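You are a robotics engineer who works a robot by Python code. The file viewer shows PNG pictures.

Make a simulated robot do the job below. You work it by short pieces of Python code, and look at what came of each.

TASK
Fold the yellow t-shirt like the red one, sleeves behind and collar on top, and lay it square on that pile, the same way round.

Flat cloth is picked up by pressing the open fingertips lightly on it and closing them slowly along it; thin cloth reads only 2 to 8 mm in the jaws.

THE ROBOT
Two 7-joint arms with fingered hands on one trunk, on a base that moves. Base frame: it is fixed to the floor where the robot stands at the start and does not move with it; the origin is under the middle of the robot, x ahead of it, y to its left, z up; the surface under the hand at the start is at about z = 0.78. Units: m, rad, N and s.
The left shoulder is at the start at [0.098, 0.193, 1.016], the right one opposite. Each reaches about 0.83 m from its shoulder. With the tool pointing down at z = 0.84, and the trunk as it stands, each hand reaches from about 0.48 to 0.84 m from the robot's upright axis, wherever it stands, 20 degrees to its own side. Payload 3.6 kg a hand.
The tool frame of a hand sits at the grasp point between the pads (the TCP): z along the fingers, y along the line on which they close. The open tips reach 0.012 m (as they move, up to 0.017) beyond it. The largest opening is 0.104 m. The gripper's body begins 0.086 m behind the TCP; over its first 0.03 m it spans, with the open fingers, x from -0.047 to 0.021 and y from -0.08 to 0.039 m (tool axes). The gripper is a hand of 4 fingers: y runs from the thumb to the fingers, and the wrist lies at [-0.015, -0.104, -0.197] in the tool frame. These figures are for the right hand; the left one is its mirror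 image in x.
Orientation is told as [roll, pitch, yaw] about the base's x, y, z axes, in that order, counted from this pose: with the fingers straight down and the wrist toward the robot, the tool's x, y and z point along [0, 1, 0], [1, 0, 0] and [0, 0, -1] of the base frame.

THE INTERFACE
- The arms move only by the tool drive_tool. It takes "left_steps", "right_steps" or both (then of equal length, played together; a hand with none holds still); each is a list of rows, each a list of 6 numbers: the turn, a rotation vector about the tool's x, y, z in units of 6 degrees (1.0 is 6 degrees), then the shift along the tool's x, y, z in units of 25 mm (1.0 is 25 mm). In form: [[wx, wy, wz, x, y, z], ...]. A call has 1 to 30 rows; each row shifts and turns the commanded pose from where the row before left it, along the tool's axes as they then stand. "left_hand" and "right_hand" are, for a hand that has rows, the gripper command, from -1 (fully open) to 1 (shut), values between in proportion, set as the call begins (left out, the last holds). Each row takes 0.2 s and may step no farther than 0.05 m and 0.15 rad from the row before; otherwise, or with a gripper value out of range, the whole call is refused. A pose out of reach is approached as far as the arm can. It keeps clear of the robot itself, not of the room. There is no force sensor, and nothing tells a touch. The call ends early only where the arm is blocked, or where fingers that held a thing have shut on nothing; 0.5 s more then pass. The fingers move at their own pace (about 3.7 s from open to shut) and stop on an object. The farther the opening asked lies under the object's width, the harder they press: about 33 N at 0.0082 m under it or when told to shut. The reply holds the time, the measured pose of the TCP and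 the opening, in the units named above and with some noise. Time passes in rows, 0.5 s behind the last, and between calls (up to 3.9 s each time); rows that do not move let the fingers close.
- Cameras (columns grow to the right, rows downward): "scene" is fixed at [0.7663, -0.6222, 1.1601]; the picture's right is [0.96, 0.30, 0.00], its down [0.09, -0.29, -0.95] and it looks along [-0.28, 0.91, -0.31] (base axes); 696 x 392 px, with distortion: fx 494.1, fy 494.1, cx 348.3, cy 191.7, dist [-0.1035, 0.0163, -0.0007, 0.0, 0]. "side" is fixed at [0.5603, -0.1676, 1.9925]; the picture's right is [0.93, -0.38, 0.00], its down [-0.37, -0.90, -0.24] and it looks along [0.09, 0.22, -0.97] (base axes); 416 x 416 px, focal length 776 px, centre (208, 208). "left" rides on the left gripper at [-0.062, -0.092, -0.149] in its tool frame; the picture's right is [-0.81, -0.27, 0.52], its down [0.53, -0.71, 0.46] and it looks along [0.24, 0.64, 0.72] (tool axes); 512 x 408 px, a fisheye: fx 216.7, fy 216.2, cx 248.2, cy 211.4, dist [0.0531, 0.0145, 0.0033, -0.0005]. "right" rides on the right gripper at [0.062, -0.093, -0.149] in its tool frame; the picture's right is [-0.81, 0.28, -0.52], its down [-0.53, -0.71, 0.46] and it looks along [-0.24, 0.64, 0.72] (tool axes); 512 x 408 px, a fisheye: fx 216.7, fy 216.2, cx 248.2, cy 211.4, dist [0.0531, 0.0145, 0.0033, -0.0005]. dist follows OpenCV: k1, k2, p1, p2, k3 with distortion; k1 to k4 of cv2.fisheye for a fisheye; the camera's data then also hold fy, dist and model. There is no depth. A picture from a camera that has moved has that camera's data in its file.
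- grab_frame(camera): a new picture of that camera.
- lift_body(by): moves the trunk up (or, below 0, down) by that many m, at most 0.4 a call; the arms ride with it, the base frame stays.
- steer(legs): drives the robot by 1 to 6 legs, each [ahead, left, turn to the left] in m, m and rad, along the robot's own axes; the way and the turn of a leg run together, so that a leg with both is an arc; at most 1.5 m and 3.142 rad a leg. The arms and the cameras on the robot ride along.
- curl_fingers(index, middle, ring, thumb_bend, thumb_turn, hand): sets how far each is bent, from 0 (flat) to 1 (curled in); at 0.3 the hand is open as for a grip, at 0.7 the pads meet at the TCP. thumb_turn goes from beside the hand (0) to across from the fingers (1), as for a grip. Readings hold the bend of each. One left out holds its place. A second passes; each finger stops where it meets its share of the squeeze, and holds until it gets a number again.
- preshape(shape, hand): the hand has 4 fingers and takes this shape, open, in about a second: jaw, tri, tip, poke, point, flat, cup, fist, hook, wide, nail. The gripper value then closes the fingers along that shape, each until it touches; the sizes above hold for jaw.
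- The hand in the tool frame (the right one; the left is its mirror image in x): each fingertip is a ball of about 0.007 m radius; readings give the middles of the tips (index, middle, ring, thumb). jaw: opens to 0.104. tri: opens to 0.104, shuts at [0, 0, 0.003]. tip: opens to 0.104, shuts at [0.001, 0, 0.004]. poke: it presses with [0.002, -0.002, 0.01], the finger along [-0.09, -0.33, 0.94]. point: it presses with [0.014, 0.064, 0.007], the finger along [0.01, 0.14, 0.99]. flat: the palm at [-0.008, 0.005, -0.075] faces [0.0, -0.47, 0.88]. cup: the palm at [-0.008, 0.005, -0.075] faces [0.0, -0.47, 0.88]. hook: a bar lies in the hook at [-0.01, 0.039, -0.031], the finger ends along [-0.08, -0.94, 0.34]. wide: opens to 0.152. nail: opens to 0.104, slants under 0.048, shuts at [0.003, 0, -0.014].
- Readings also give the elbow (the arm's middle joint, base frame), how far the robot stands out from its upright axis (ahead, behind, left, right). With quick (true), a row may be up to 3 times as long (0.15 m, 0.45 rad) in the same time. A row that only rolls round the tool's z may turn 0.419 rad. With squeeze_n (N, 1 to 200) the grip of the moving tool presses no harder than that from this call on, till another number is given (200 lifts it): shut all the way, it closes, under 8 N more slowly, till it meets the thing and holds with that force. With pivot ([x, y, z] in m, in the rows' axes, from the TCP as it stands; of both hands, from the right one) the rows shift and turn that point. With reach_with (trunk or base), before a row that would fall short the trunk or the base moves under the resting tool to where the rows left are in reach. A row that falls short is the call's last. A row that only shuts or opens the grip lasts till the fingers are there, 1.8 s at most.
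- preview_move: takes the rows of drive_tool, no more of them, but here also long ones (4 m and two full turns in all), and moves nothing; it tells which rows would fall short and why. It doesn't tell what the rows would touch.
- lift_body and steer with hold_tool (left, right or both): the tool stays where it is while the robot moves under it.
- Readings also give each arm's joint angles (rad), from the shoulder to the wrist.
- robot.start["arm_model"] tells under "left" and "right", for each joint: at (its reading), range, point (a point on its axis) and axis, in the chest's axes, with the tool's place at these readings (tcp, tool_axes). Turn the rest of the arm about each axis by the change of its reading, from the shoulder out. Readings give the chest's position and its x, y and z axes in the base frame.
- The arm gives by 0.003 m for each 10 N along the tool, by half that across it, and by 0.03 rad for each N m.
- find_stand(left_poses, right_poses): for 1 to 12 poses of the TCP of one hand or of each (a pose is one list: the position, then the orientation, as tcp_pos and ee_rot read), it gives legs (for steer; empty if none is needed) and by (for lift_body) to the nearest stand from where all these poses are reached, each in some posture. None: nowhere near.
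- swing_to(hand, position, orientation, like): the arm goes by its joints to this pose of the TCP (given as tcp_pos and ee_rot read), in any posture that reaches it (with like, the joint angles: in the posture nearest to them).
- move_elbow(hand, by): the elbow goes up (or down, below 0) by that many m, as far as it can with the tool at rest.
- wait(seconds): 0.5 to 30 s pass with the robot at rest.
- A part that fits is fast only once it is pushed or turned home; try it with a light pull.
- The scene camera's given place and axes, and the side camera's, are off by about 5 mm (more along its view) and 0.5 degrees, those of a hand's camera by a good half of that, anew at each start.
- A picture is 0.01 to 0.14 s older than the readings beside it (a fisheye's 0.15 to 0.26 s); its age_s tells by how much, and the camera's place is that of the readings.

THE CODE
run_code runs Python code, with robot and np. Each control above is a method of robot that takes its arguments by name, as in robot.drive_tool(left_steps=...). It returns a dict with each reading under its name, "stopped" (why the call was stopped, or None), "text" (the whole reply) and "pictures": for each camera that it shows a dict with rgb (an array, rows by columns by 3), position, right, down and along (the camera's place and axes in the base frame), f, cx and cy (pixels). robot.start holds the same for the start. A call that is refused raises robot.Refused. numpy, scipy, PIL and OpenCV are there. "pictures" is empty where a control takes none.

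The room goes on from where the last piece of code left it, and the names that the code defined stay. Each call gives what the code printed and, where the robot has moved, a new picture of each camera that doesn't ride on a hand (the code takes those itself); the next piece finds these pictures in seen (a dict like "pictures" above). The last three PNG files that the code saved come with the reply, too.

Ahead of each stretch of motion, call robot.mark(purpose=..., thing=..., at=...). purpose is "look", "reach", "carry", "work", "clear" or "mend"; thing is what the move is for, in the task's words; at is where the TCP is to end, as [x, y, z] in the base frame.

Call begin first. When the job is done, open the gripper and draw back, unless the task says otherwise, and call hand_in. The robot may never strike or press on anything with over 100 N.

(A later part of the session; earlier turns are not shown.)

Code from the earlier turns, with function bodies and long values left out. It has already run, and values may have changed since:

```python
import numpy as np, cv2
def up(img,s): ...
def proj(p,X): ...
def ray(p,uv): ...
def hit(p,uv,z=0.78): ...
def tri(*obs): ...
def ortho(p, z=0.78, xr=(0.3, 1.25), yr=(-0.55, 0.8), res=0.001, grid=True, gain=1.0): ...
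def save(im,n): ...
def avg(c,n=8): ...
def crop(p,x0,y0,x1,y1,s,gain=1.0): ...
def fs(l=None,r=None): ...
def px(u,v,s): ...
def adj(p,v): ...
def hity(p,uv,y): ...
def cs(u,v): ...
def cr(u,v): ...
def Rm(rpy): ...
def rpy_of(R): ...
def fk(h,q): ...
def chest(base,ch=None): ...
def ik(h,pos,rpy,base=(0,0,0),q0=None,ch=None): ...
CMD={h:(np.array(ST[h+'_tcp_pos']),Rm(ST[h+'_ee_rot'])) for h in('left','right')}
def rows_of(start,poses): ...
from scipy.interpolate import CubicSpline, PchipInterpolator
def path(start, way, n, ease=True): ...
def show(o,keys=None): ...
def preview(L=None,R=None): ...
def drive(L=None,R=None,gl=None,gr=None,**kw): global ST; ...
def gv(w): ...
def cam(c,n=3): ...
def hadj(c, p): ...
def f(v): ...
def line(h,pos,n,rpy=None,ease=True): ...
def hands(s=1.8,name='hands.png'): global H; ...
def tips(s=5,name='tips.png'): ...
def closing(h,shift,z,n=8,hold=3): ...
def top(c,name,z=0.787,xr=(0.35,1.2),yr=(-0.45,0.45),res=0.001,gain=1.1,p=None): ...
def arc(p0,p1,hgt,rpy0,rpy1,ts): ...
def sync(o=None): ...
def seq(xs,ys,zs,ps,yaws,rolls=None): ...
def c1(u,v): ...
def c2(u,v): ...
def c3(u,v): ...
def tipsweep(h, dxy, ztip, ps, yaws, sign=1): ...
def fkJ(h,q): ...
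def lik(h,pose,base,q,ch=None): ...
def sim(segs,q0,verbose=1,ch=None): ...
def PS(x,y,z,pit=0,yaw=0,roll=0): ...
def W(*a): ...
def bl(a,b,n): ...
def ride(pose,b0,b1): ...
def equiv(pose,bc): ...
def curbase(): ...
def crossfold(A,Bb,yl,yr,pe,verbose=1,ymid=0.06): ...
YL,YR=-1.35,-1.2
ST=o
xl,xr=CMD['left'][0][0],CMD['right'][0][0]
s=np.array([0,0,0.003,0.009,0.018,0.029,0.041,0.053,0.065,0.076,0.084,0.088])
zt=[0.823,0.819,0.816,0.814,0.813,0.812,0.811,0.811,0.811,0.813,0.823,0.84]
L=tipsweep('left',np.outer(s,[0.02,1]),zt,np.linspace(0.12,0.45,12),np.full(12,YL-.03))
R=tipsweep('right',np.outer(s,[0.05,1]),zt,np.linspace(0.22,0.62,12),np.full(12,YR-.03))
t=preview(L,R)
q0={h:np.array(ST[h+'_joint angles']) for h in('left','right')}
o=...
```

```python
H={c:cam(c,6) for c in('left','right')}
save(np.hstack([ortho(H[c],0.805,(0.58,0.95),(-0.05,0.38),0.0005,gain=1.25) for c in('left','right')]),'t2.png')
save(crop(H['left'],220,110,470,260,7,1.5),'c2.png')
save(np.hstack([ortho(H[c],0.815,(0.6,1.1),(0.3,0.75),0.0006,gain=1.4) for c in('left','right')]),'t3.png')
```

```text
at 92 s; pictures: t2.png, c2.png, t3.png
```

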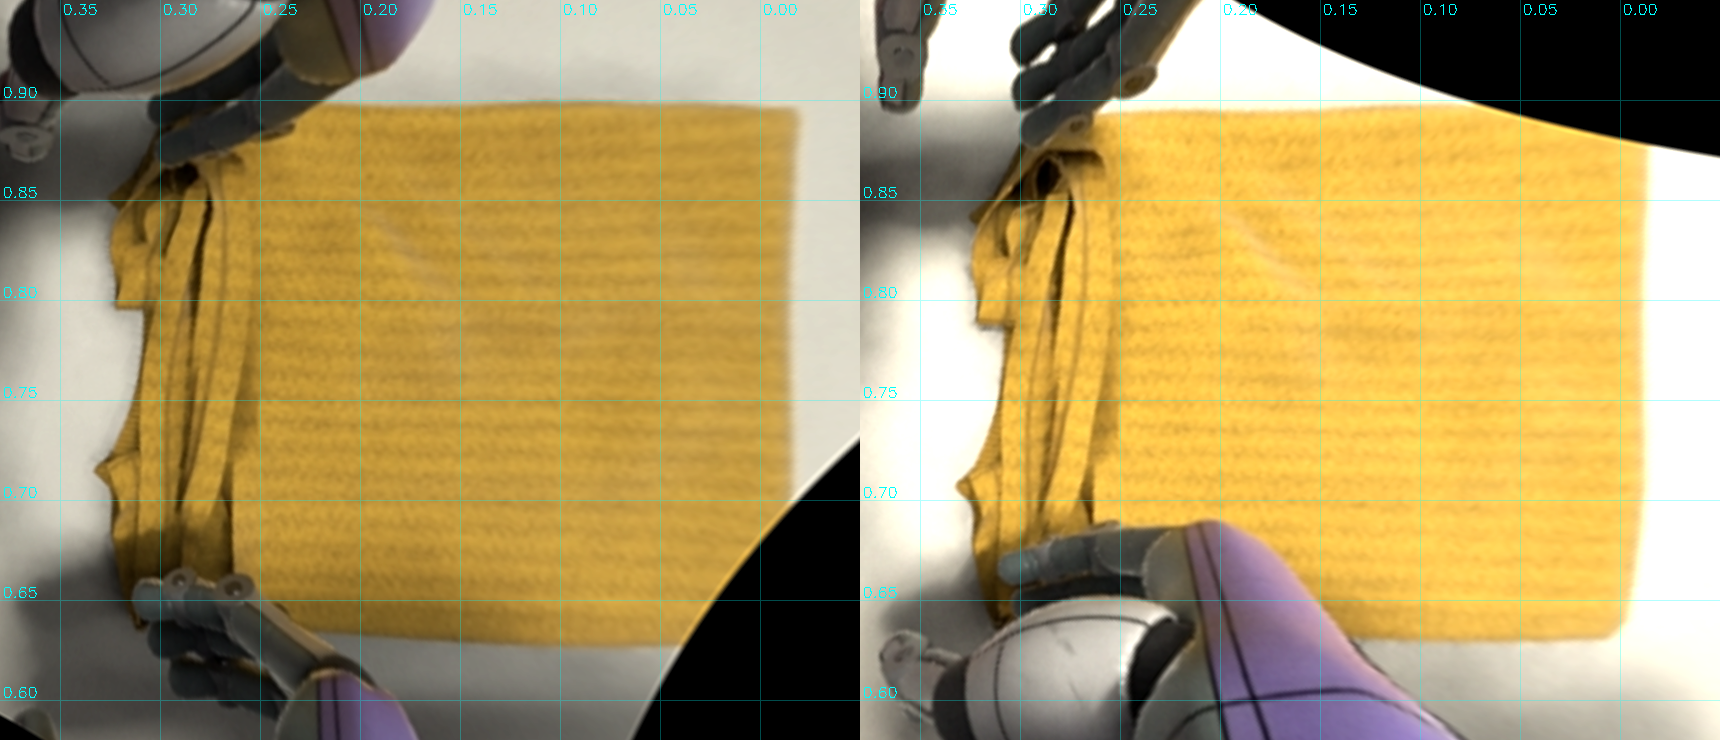

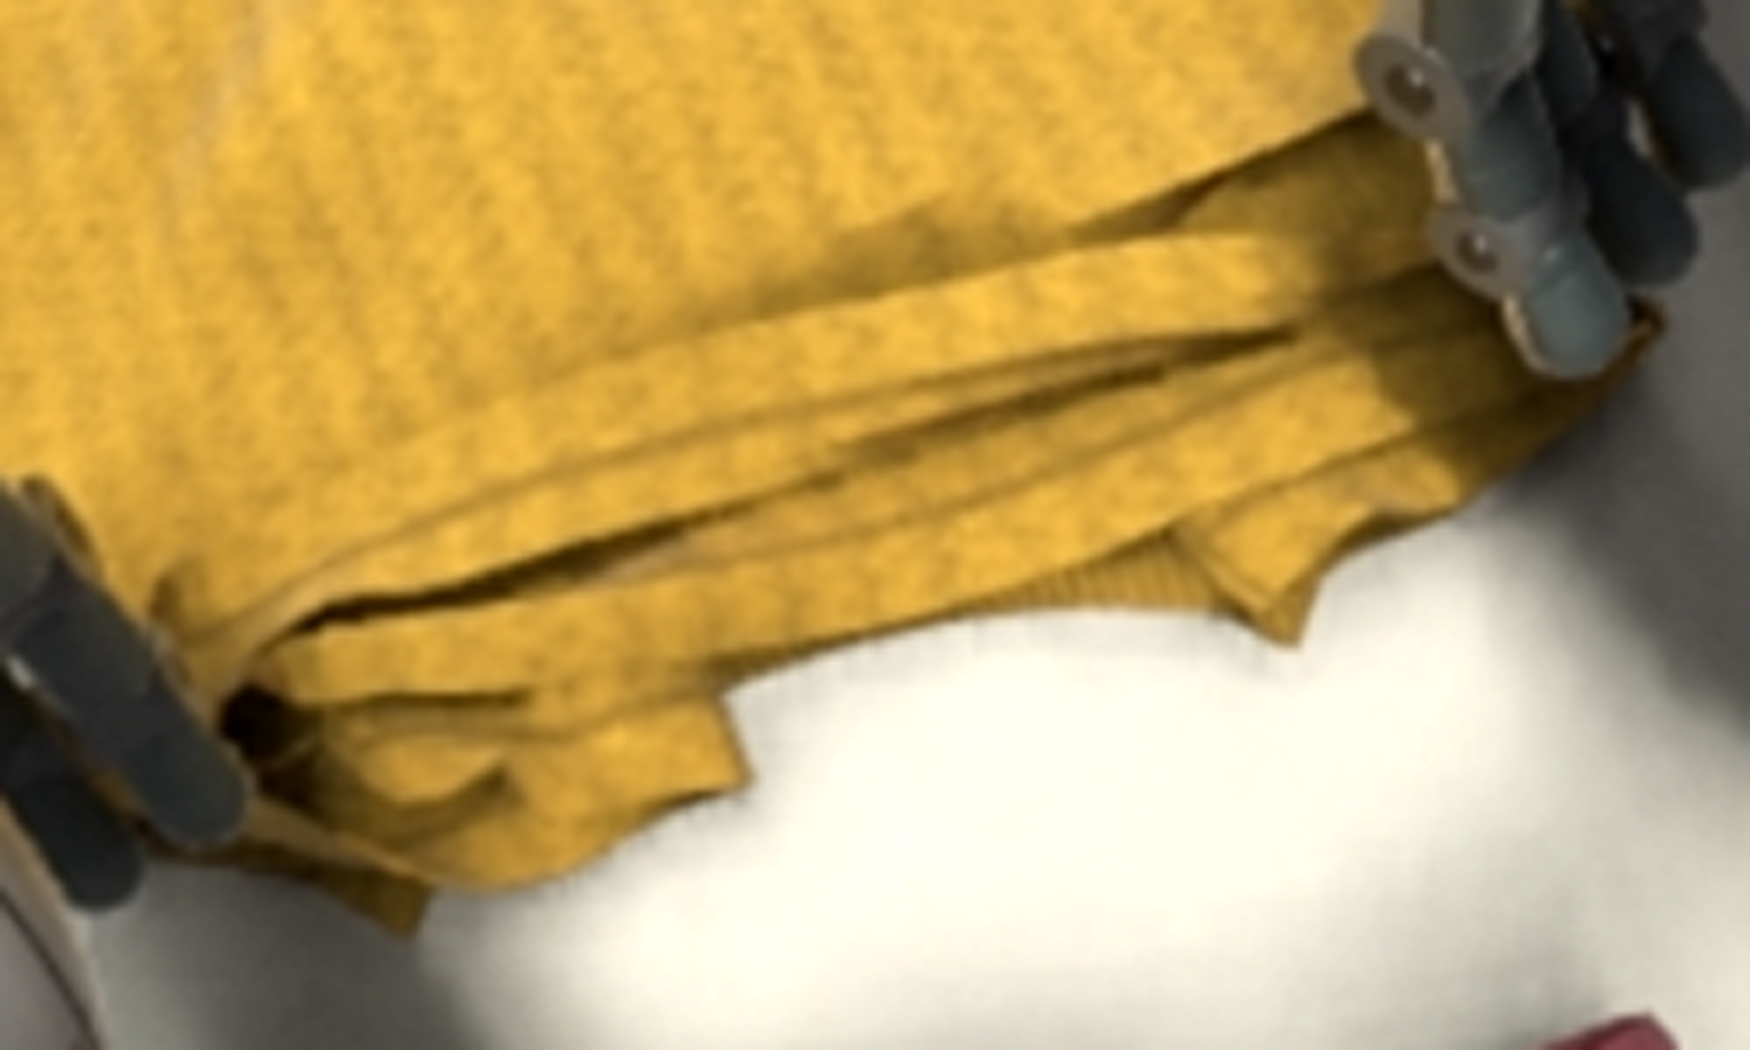

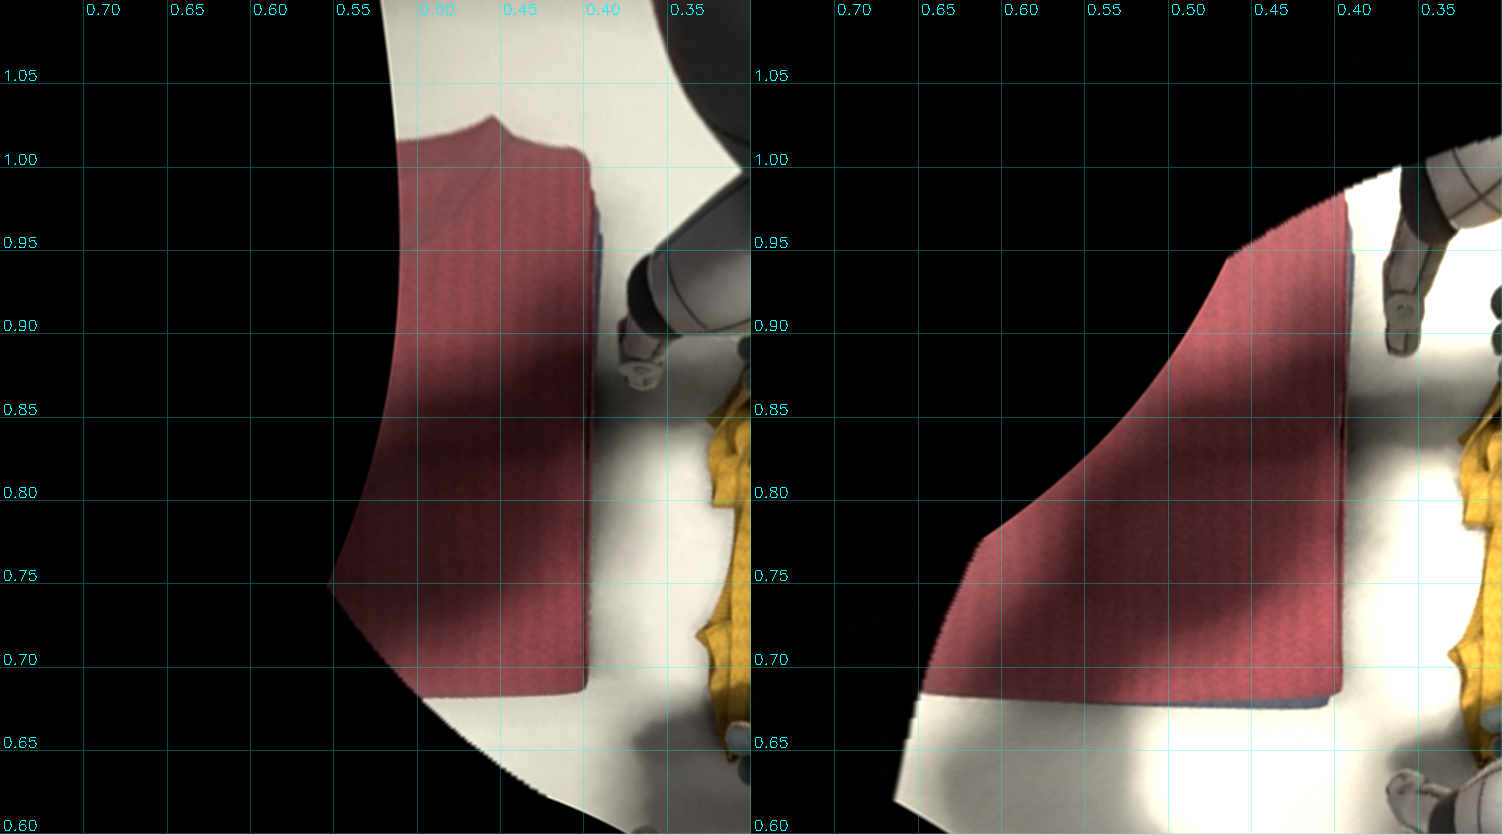

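```python
Bc=curbase(); print(Bc); q0={h:np.array(ST[h+'_joint angles']) for h in('left','right')}
HW=0.092; SKL,SKR=0.25,0.3
def pair(cx,cy,z,psi,pit,skl=None,skr=None):
    skl=SKL if skl is None else skl; skr=SKR if skr is None else skr
    v=np.array([-np.sin(psi),np.cos(psi)])*HW
    return PS(cx+v[0],cy+v[1],z,pit,psi+skl),PS(cx-v[0],cy-v[1],z,pit,psi+skr)
def ppath(keys,n,ease=True):
    k=np.array(keys,float); dd=np.diff(k,axis=0)
    d=np.r_[0,np.cumsum([max(np.linalg.norm(a[:3])+HW*abs(a[3]),0.25*np.linalg.norm(a[3:5]),1e-4) for a in dd])]
    f=PchipInterpolator(d/d[-1],k); t=np.arange(1,n+1)/n
    if ease: t=0.5*t+0.5*(0.5-0.5*np.cos(np.pi*t))
    o=[pair(*v) for v in f(t)]; return [a for a,b in o],[b for a,b in o]
def ridek(k,b0,b1):
    p,_=ride((np.array([k[0],k[1],0.]),np.eye(3)),b0,b1); return (p[0],p[1],k[2],k[3]+b1[2]-b0[2],*k[4:])
def carry(C1,pl=-0.85,xl=1.025,C2=None):
    g=(0.762,0.0,0.805,-1.57,0.3)
    l,r=pair(*g)
    L=path(CMD['left'],[((0.857,0.15,0.875),(0,0.4,-1.35)),(l[0],rpy_of(l[1]))],8); R=path(CMD['right'],[((0.665,0.15,0.875),(0,0.5,-1.25)),(r[0],rpy_of(r[1]))],8)
    segs=[('grasp',L,R,Bc)]
    k3=(0.90,0.45,1.2,0,-0.7); k2=ridek(k3,C1,Bc)
    segs.append(('lift1',*ppath([g,(0.775,0.01,0.92,-1.5,0.25),(0.82,0.04,1.06,-1.2,0.0)],10),Bc))
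    segs.append(('lift2',*ppath([(0.82,0.04,1.06,-1.2,0.0),(0.89,0.08,1.17,-0.85,-0.4),k2],10),Bc))
    k4=(xl,0.535,1.175,0,pl)
    segs.append(('out',*ppath([k3,k4],8),C1))
    k5=(0.88,0.535,1.03,0,-0.75)
    segs.append(('lay1',*ppath([k4,(xl-0.01,0.535,1.13,0,pl),k5],10),C1))
    if C2 is not None:
        l,r=pair(*k5); segs.append(('steer',[l]*6,[r]*6,bl(C1,C2,6)))
    segs.append(('lay2',*ppath([k5,(0.76,0.535,0.92,0,-0.65),(0.705,0.535,0.845,0,-0.6)],10),C2 if C2 is not None else C1))
    segs.append(('back',*ppath([(0.705,0.535,0.845,0,-0.6),(0.64,0.535,0.86,0,-0.4)],5),C2 if C2 is not None else C1))
    print('k2',np.round(k2,3)); return sim(segs,q0)
for C1,C2 in [((0.275,0.11,0.33),(0.19,0.04,0.33)),((0.27,0.15,0.25),(0.15,0.07,0.3))]:
    print('=====',C1,C2); carry(np.array(C1),C2=np.array(C2))
```

```text
[ 0.26136619  0.19845552 -0.28389011]
===== (0.275, 0.11, 0.33) (0.19, 0.04, 0.33)
k2 [ 0.968  0.116  1.2   -0.614 -0.7  ]
grasp {'eL': 0.0, 'eR': 0.0, 'gap': 0.01, 'ymax': 0.572, 'zmin': 0.927} EL [0.71 0.29 0.99] ER [ 0.53 -0.23  1.06] 
    qL [ 2.11  0.17 -1.33  1.06  1.43 -1.37 -0.17] qR [ 2.41  0.56 -1.75  2.12 -1.67  1.71 -0.62]
lift1 {'eL': 0.0, 'eR': 0.0, 'gap': 0.021, 'ymax': 0.422, 'zmin': 0.939} EL [0.71 0.36 1.1 ] ER [ 0.51 -0.16  1.2 ] 
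    qL [ 2.47  0.38 -1.14  1.09  1.49 -1.5   0.08] qR [ 2.85  0.36 -1.55  1.7  -1.57  1.96 -1.31]
lift2 {'eL': 0.0, 'eR': 0.0, 'gap': 0.033, 'ymax': 0.517, 'zmin': 0.996} EL [0.69 0.46 1.1 ] ER [ 0.53 -0.12  1.2 ] 
    qL [ 2.52  0.68 -1.12  1.34  0.93 -1.09  0.58] qR [ 2.85  0.21 -1.57  1.36 -2.25  1.33 -1.88]
out {'eL': 0.005, 'eR': 0.0, 'gap': 0.032, 'ymax': 0.66, 'zmin': 0.993} EL [0.56 0.46 1.12] ER [0.64 0.16 1.13] 
    qL [ 2.53  0.2  -1.    0.16  1.31 -0.48 -0.3 ] qR [ 2.63 -0.29 -1.63  0.31 -2.37  0.76 -2.13]
lay1 {'eL': 0.106, 'eR': 0.0, 'gap': 0.036, 'ymax': 0.759, 'zmin': 0.996} EL [0.53 0.52 1.11] ER [0.7  0.08 1.13] 
    qL [ 2.43  0.36 -0.    0.12  0.71 -1.04 -0.72] qR [ 2.59  0.01 -1.75  1.45 -2.59  1.4  -1.48]
steer {'eL': 0.093, 'eR': 0.0, 'gap': 0.035, 'ymax': 0.743, 'zmin': 0.986} EL [0.47 0.43 1.08] ER [0.56 0.1  1.08] 
    qL [ 2.36  0.37 -0.94  0.12  1.66 -0.6  -0.75] qR [ 2.46 -0.34 -1.76  0.59 -2.55  0.97 -1.75]
lay2 {'eL': 0.122, 'eR': 0.0, 'gap': 0.034, 'ymax': 0.764, 'zmin': 0.889} EL [0.43 0.48 1.03] ER [0.58 0.1  1.03] 
    qL [ 2.19  0.55 -0.69  0.12  1.41 -1.08 -0.78] qR [ 2.29 -0.31 -1.88  1.28 -2.66  1.49 -1.29]
back {'eL': 0.123, 'eR': 0.0, 'gap': 0.034, 'ymax': 0.816, 'zmin': 0.897} EL [0.4  0.51 1.03] ER [0.57 0.11 1.04] 
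    qL [ 2.19  0.69 -0.52  0.12  1.33 -1.36 -0.9 ] qR [ 2.33 -0.34 -1.73  1.34 -2.46  1.59 -1.37]
===== (0.27, 0.15, 0.25) (0.15, 0.07, 0.3)
k2 [ 0.956  0.136  1.2   -0.534 -0.7  ]
grasp {'eL': 0.0, 'eR': 0.0, 'gap': 0.01, 'ymax': 0.572, 'zmin': 0.927} EL [0.71 0.29 0.99] ER [ 0.53 -0.23  1.06] 
    qL [ 2.11  0.17 -1.33  1.06  1.43 -1.37 -0.17] qR [ 2.41  0.56 -1.75  2.12 -1.67  1.71 -0.62]
lift1 {'eL': 0.0, 'eR': 0.0, 'gap': 0.021, 'ymax': 0.422, 'zmin': 0.939} EL [0.71 0.36 1.1 ] ER [ 0.51 -0.16  1.2 ] 
    qL [ 2.47  0.38 -1.14  1.09  1.49 -1.5   0.08] qR [ 2.85  0.36 -1.55  1.7  -1.57  1.96 -1.31]
lift2 {'eL': 0.0, 'eR': 0.0, 'gap': 0.033, 'ymax': 0.537, 'zmin': 0.996} EL [0.68 0.48 1.1 ] ER [ 0.53 -0.12  1.2 ] 
    qL [ 2.53  0.75 -1.14  1.46  0.88 -1.18  0.69] qR [ 2.84  0.23 -1.55  1.41 -2.24  1.29 -1.9 ]
out {'eL': 0.0, 'eR': 0.0, 'gap': 0.036, 'ymax': 0.664, 'zmin': 0.991} EL [0.56 0.55 1.1 ] ER [0.65 0.15 1.14] 
    qL [ 2.45  0.48 -1.15  0.71  0.94 -0.61  0.31] qR [ 2.64 -0.21 -1.62  0.51 -2.4   0.79 -2.06]
lay1 {'eL': 0.0, 'eR': 0.0, 'gap': 0.036, 'ymax': 0.72, 'zmin': 0.947} EL [0.41 0.66 1.01] ER [0.69 0.08 1.12] 
    qL [ 2.08  1.11 -1.12  1.74  0.64 -0.8   0.87] qR [ 2.58  0.03 -1.72  1.53 -2.61  1.38 -1.49]
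steer {'eL': 0.0, 'eR': 0.0, 'gap': 0.036, 'ymax': 0.702, 'zmin': 0.947} EL [0.4  0.51 1.04] ER [0.53 0.13 1.07] 
    qL [ 2.25  0.6  -1.23  0.74  1.17 -0.44  0.14] qR [ 2.43 -0.35 -1.73  0.44 -2.53  0.83 -1.85]
lay2 {'eL': 0.0, 'eR': 0.0, 'gap': 0.035, 'ymax': 0.671, 'zmin': 0.877} EL [0.22 0.59 0.97] ER [0.56 0.09 1.03] 
    qL [ 1.75  1.22 -1.18  1.64  0.57 -0.44  0.91] qR [ 2.28 -0.22 -1.87  1.32 -2.7   1.42 -1.32]
back {'eL': 0.0, 'eR': 0.0, 'gap': 0.035, 'ymax': 0.677, 'zmin': 0.885} EL [0.18 0.6  1.  ] ER [0.55 0.1  1.04] 
    qL [ 1.91  1.38 -1.27  1.78  1.   -0.63  0.6 ] qR [ 2.32 -0.24 -1.72  1.4  -2.48  1.54 -1.41]
at 92 s; pictures: none, as the robot has not moved
```

```python
YL,YR=-1.32,-1.27
def bythumb(tx,ty,tz,pit,yaw,half):
    Ri=Rm((0,pit,yaw)); return (np.array([tx,ty,tz])-Ri@np.array([0,-half,0.0033]),Ri)
def wp(p): return (p[0],rpy_of(p[1]))
hl=bythumb(0.85,0.052,0.838,0.18,YL,0.031); hr=bythumb(0.665,0.052,0.838,0.2,YR,0.031)
L=path(CMD['left'],[((0.859,0.2,0.872),(0,0.35,-1.35)),wp(hl)],12); R=path(CMD['right'],[((0.666,0.2,0.872),(0,0.45,-1.25)),wp(hr)],12)
gl=bythumb(0.85,0.03,0.797,0.15,YL,0.031); gr=bythumb(0.665,0.03,0.797,0.15,YR,0.031)
t=preview(L+[gl],R+[gr]); print(t)
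if 'every row' in t:
    robot.mark(purpose='reach',thing='folded edge of the yellow t-shirt',at=[float(x) for x in gl[0]])
    o=drive(L,R,gv(0.048),gv(0.048)); show(o)
    hands(); top('side','t.png',z=0.8); Sc=cam('scene',4); save(crop(Sc,340,180,620,372,5,2.0),'c1.png')
```

```text
every row is in reach
left fingertips at the last pose, as now bent (base frame): [[0.859, -0.029, 0.787], [0.875, -0.025, 0.787], [0.891, -0.022, 0.791], [0.85, 0.03, 0.798]]
right fingertips at the last pose, as now bent (base frame): [[0.688, -0.024, 0.788], [0.672, -0.029, 0.788], [0.656, -0.036, 0.792], [0.665, 0.031, 0.798]]
stopped : None
clock : 94.4
left_tcp_pos : [0.8572, 0.0221, 0.836]
left_ee_rot : [-0.003, 0.18, -1.323]
left_grip_width : 0.0479
left_fingertips : [[-0.0054, 0.0309, 0.0031], [0.0111, 0.0309, 0.0032], [0.0278, 0.0321, -0.0007], [-0.0004, -0.0314, 0.003]]
left_elbow : [0.721, 0.341, 0.991]
right_tcp_pos : [0.6739, 0.0233, 0.8357]
right_ee_rot : [0.004, 0.199, -1.271]
right_grip_width : 0.0483
right_fingertips : [[0.0059, 0.0312, 0.0039], [-0.0118, 0.0315, 0.0038], [-0.028, 0.0314, -0.0005], [0.0, -0.0317, 0.0037]]
right_elbow : [0.544, -0.187, 1.109]
robot x, y, heading : [0.2649, 0.2, -0.282]
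chest position : [0.3398, 0.1756, 1.0267]
at 94 s; pictures: scene, side, hands.png, t.png, c1.png
```

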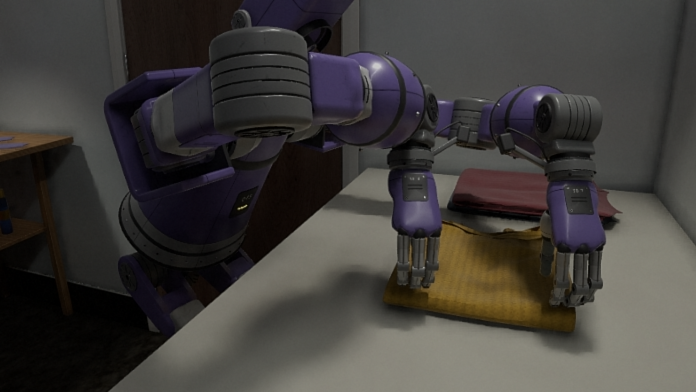

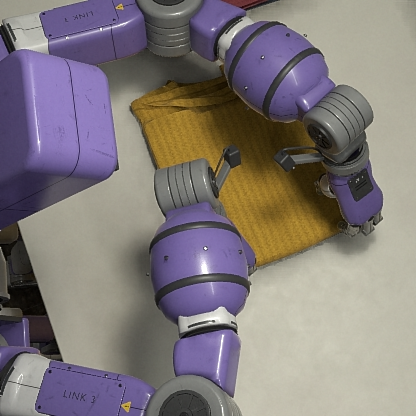

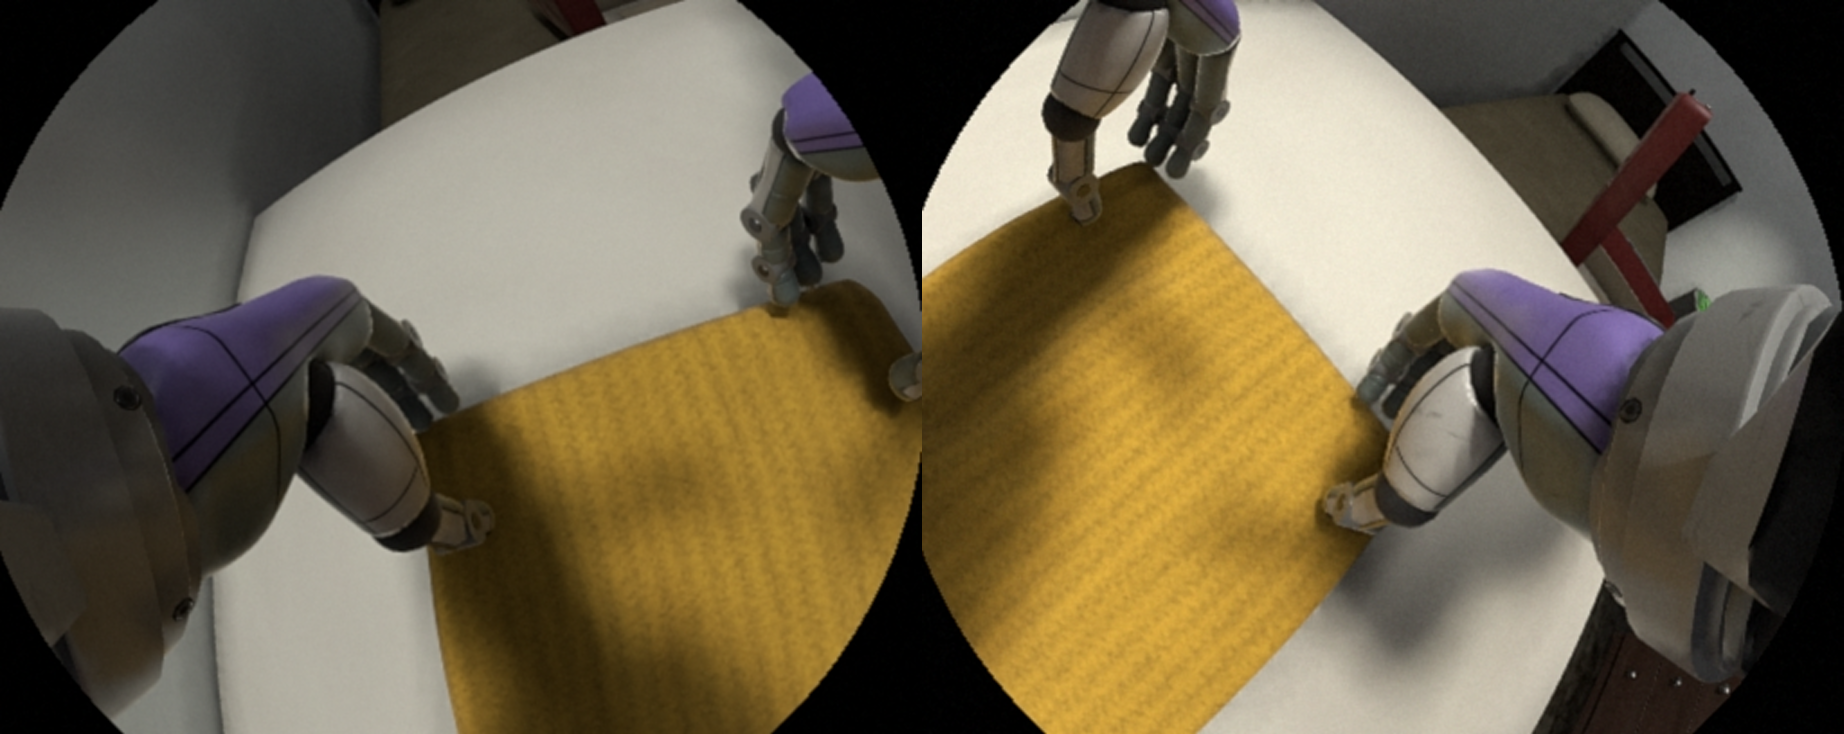

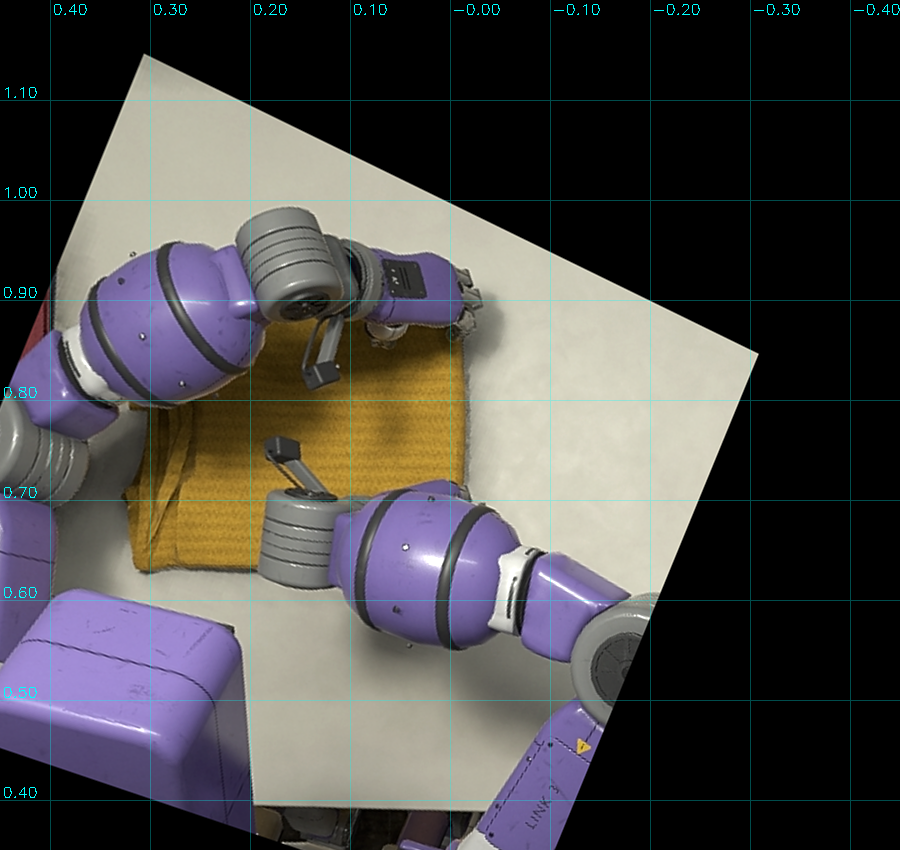

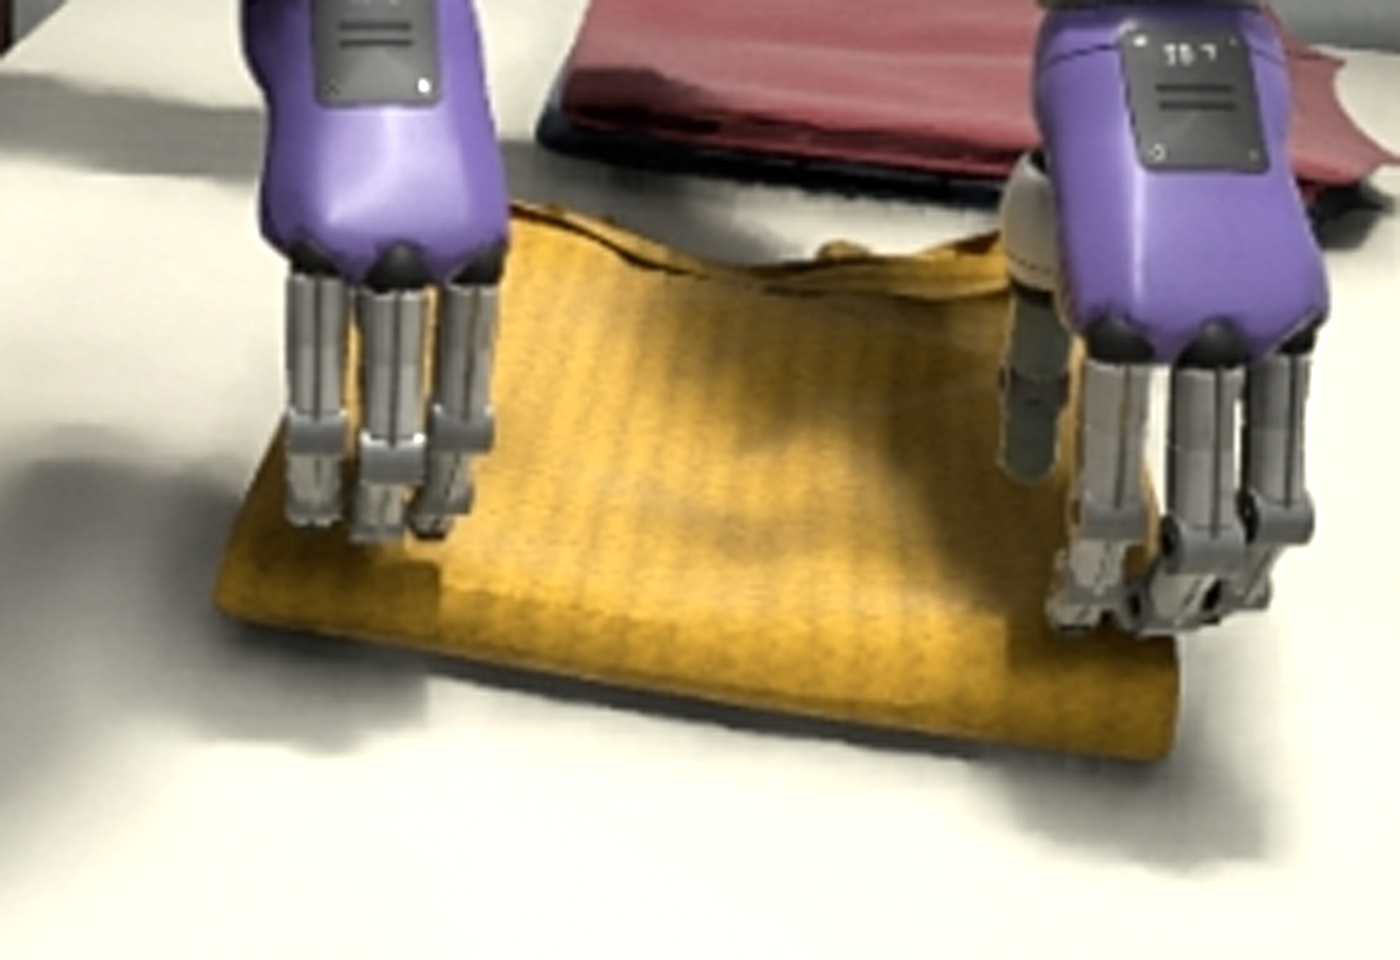

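```python
ks=[(0.046,0.829,0.17),(0.039,0.820,0.15),(0.033,0.811,0.13),(0.029,0.804,0.11),(0.027,0.798,0.1),(0.027,0.7947,0.1)]
L=[bythumb(0.85,y,z,p,YL,0.0315) for y,z,p in ks]; R=[bythumb(0.665,y,z,p,YR,0.0315) for y,z,p in ks]
t=preview(L,R); print(t)
if 'every row' in t:
    o=drive(L,R); show(o); print(CMD['left'][0],CMD['right'][0])
    hands(); top('side','t.png',z=0.8); Sc=cam('scene',4); save(crop(Sc,340,180,620,372,5,2.0),'c1.png')
```

```text
every row is in reach
left fingertips at the last pose, as now bent (base frame): [[0.859, -0.034, 0.788], [0.876, -0.03, 0.788], [0.892, -0.027, 0.792], [0.85, 0.028, 0.795]]
right fingertips at the last pose, as now bent (base frame): [[0.689, -0.03, 0.788], [0.673, -0.035, 0.788], [0.657, -0.04, 0.792], [0.665, 0.028, 0.796]]
stopped : None
clock : 96.0
left_tcp_pos : [0.8575, -0.0025, 0.7959]
left_ee_rot : [0.0, 0.103, -1.321]
left_grip_width : 0.0479
left_fingertips : [[-0.0054, 0.0309, 0.0031], [0.0111, 0.0309, 0.0032], [0.0278, 0.0321, -0.0007], [-0.0005, -0.0325, 0.0031]]
left_elbow : [0.718, 0.336, 0.963]
right_tcp_pos : [0.674, -0.0019, 0.7964]
right_ee_rot : [0.003, 0.103, -1.269]
right_grip_width : 0.0486
right_fingertips : [[0.0059, 0.0312, 0.0039], [-0.0118, 0.0315, 0.0038], [-0.028, 0.0314, -0.0005], [0.0, -0.0317, 0.0037]]
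right_elbow : [0.549, -0.189, 1.091]
robot x, y, heading : [0.2649, 0.2, -0.282]
chest position : [0.3396, 0.1756, 1.0267]
[ 0.85786023 -0.00368122  0.79483876] [ 0.67438383 -0.00325003  0.79483876]
at 97 s; pictures: scene, side, hands.png, t.png, c1.png
```

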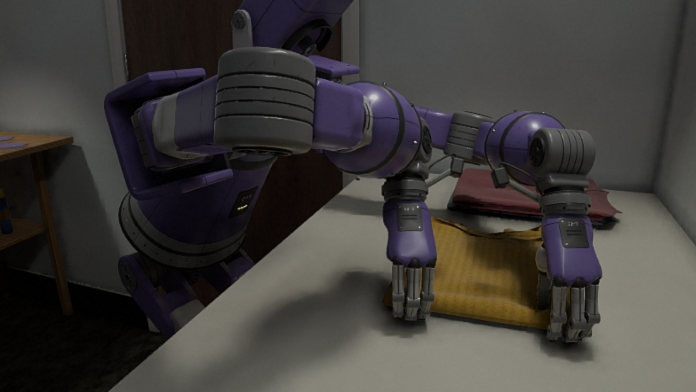

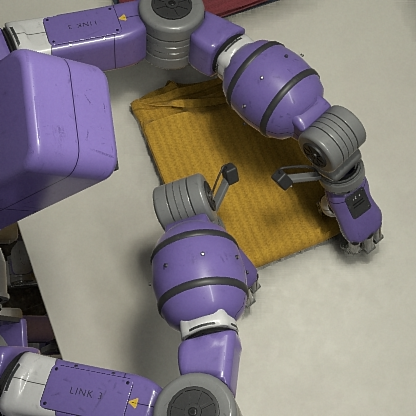

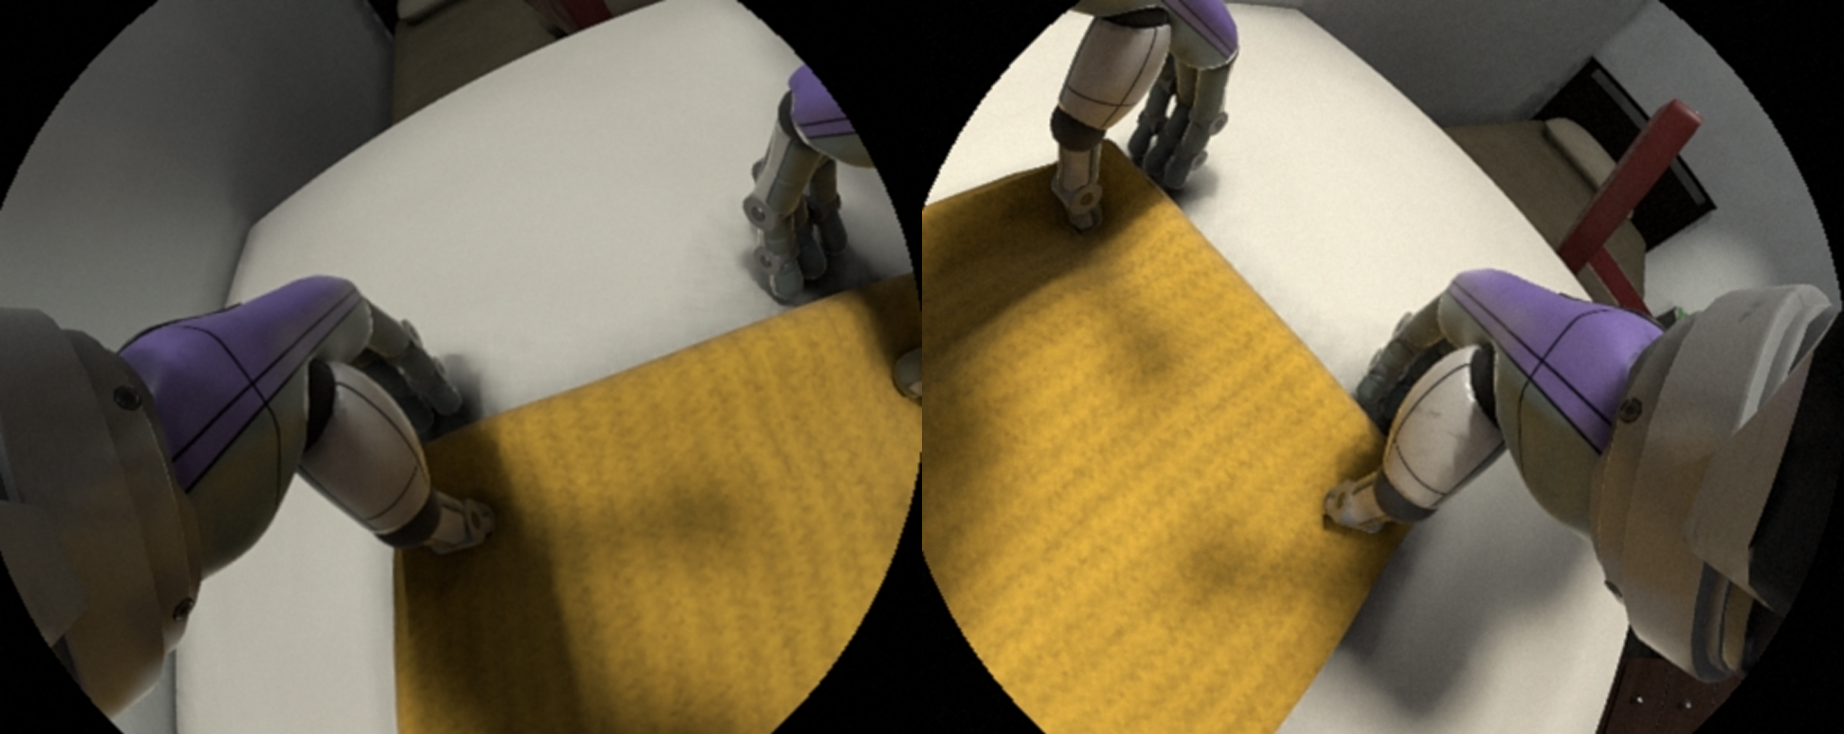

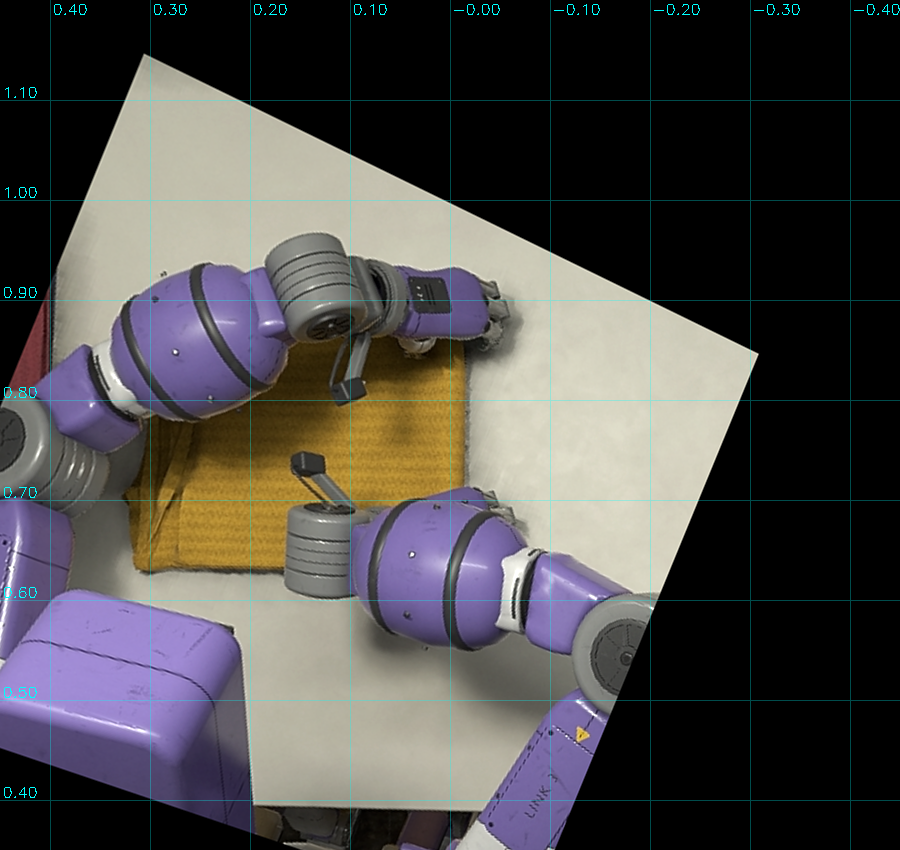

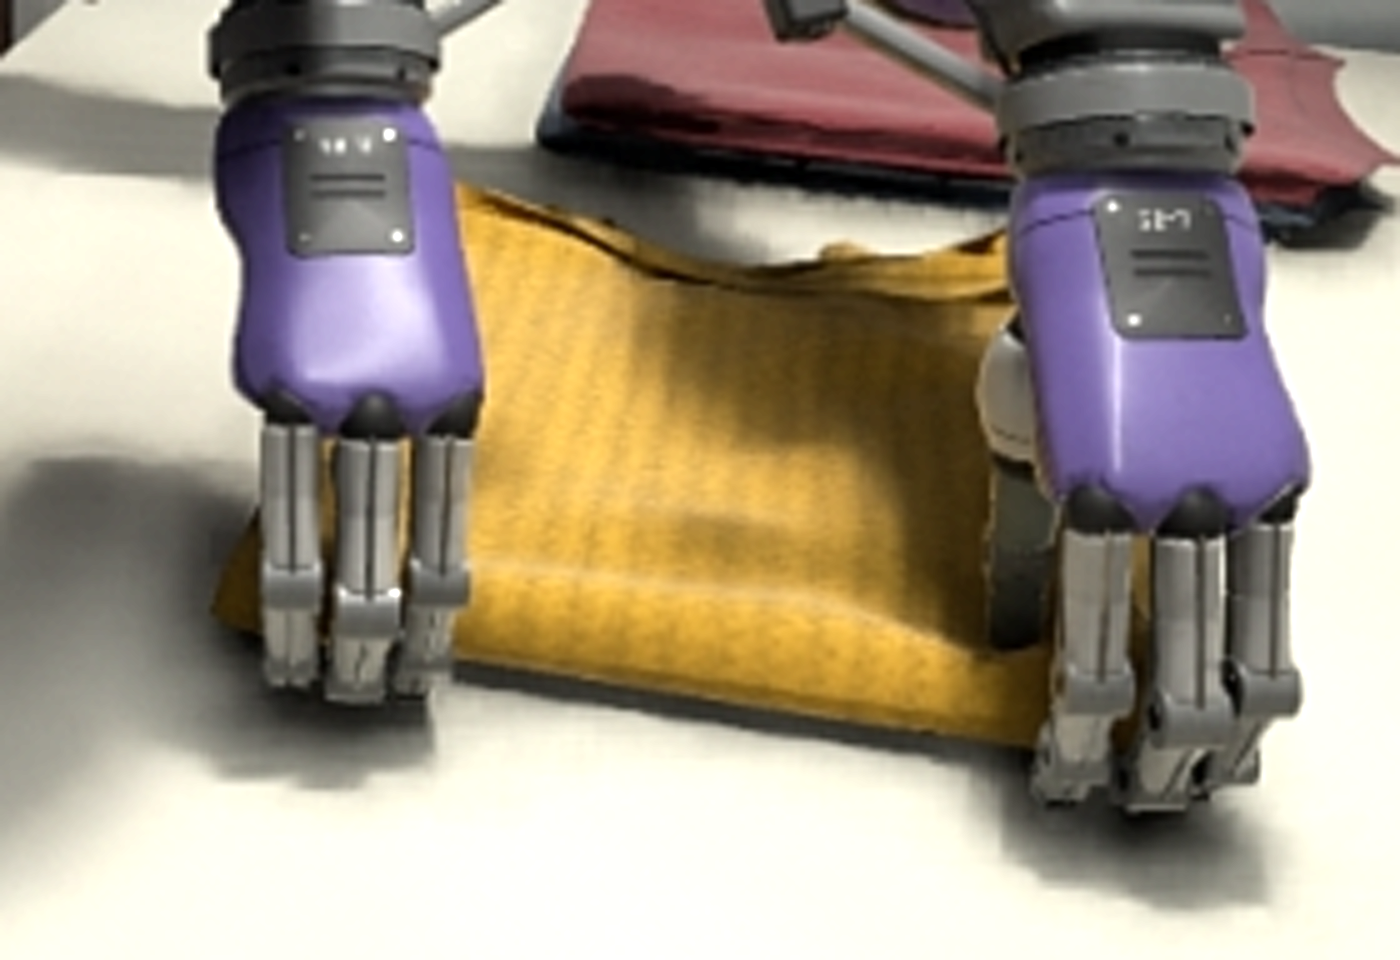

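```python
halves=np.r_[np.linspace(0.0315,0.012,9)[1:],[0.012]*3]; pits=[0.11,0.125,0.14,0.16,0.19,0.23,0.27,0.31,0.33,0.33,0.33]
L=[bythumb(0.85,0.027,0.795,p,YL,h) for p,h in zip(pits,halves)]; R=[bythumb(0.665,0.027,0.795,p,YR,h) for p,h in zip(pits,halves)]
t=preview(L,R); print(t)
if 'every row' in t:
    o=drive(L,R,1,1); show(o)
    hands(); top('side','t.png',z=0.8); Sc=cam('scene',4); save(crop(Sc,340,180,620,372,5,2.0),'c1.png')
```

```text
every row is in reach
left fingertips at the last pose, as now bent (base frame): [[0.854, -0.013, 0.781], [0.87, -0.009, 0.781], [0.886, -0.007, 0.784], [0.845, 0.046, 0.802]]
right fingertips at the last pose, as now bent (base frame): [[0.683, -0.009, 0.781], [0.666, -0.014, 0.781], [0.651, -0.021, 0.785], [0.659, 0.046, 0.801]]
stopped : None
clock : 99.3
left_tcp_pos : [0.8525, 0.0166, 0.7951]
left_ee_rot : [0.002, 0.332, -1.323]
left_grip_width : 0.0
left_fingertips : [[-0.0058, 0.0018, 0.0039], [0.0123, 0.0006, 0.0042], [0.0283, -0.0001, 0.0005], [-0.0004, -0.0171, 0.0031]]
left_elbow : [0.716, 0.304, 0.983]
right_tcp_pos : [0.6687, 0.0163, 0.7956]
right_ee_rot : [0.003, 0.328, -1.271]
right_grip_width : 0.0
right_fingertips : [[0.0067, 0.0066, 0.0056], [-0.0127, 0.0049, 0.0054], [-0.0287, 0.0004, -0.0005], [0.0012, -0.0144, 0.0042]]
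right_elbow : [0.533, -0.215, 1.076]
robot x, y, heading : [0.2649, 0.2, -0.282]
chest position : [0.3395, 0.1757, 1.0267]
at 101 s; pictures: scene, side, hands.png, t.png, c1.png
```

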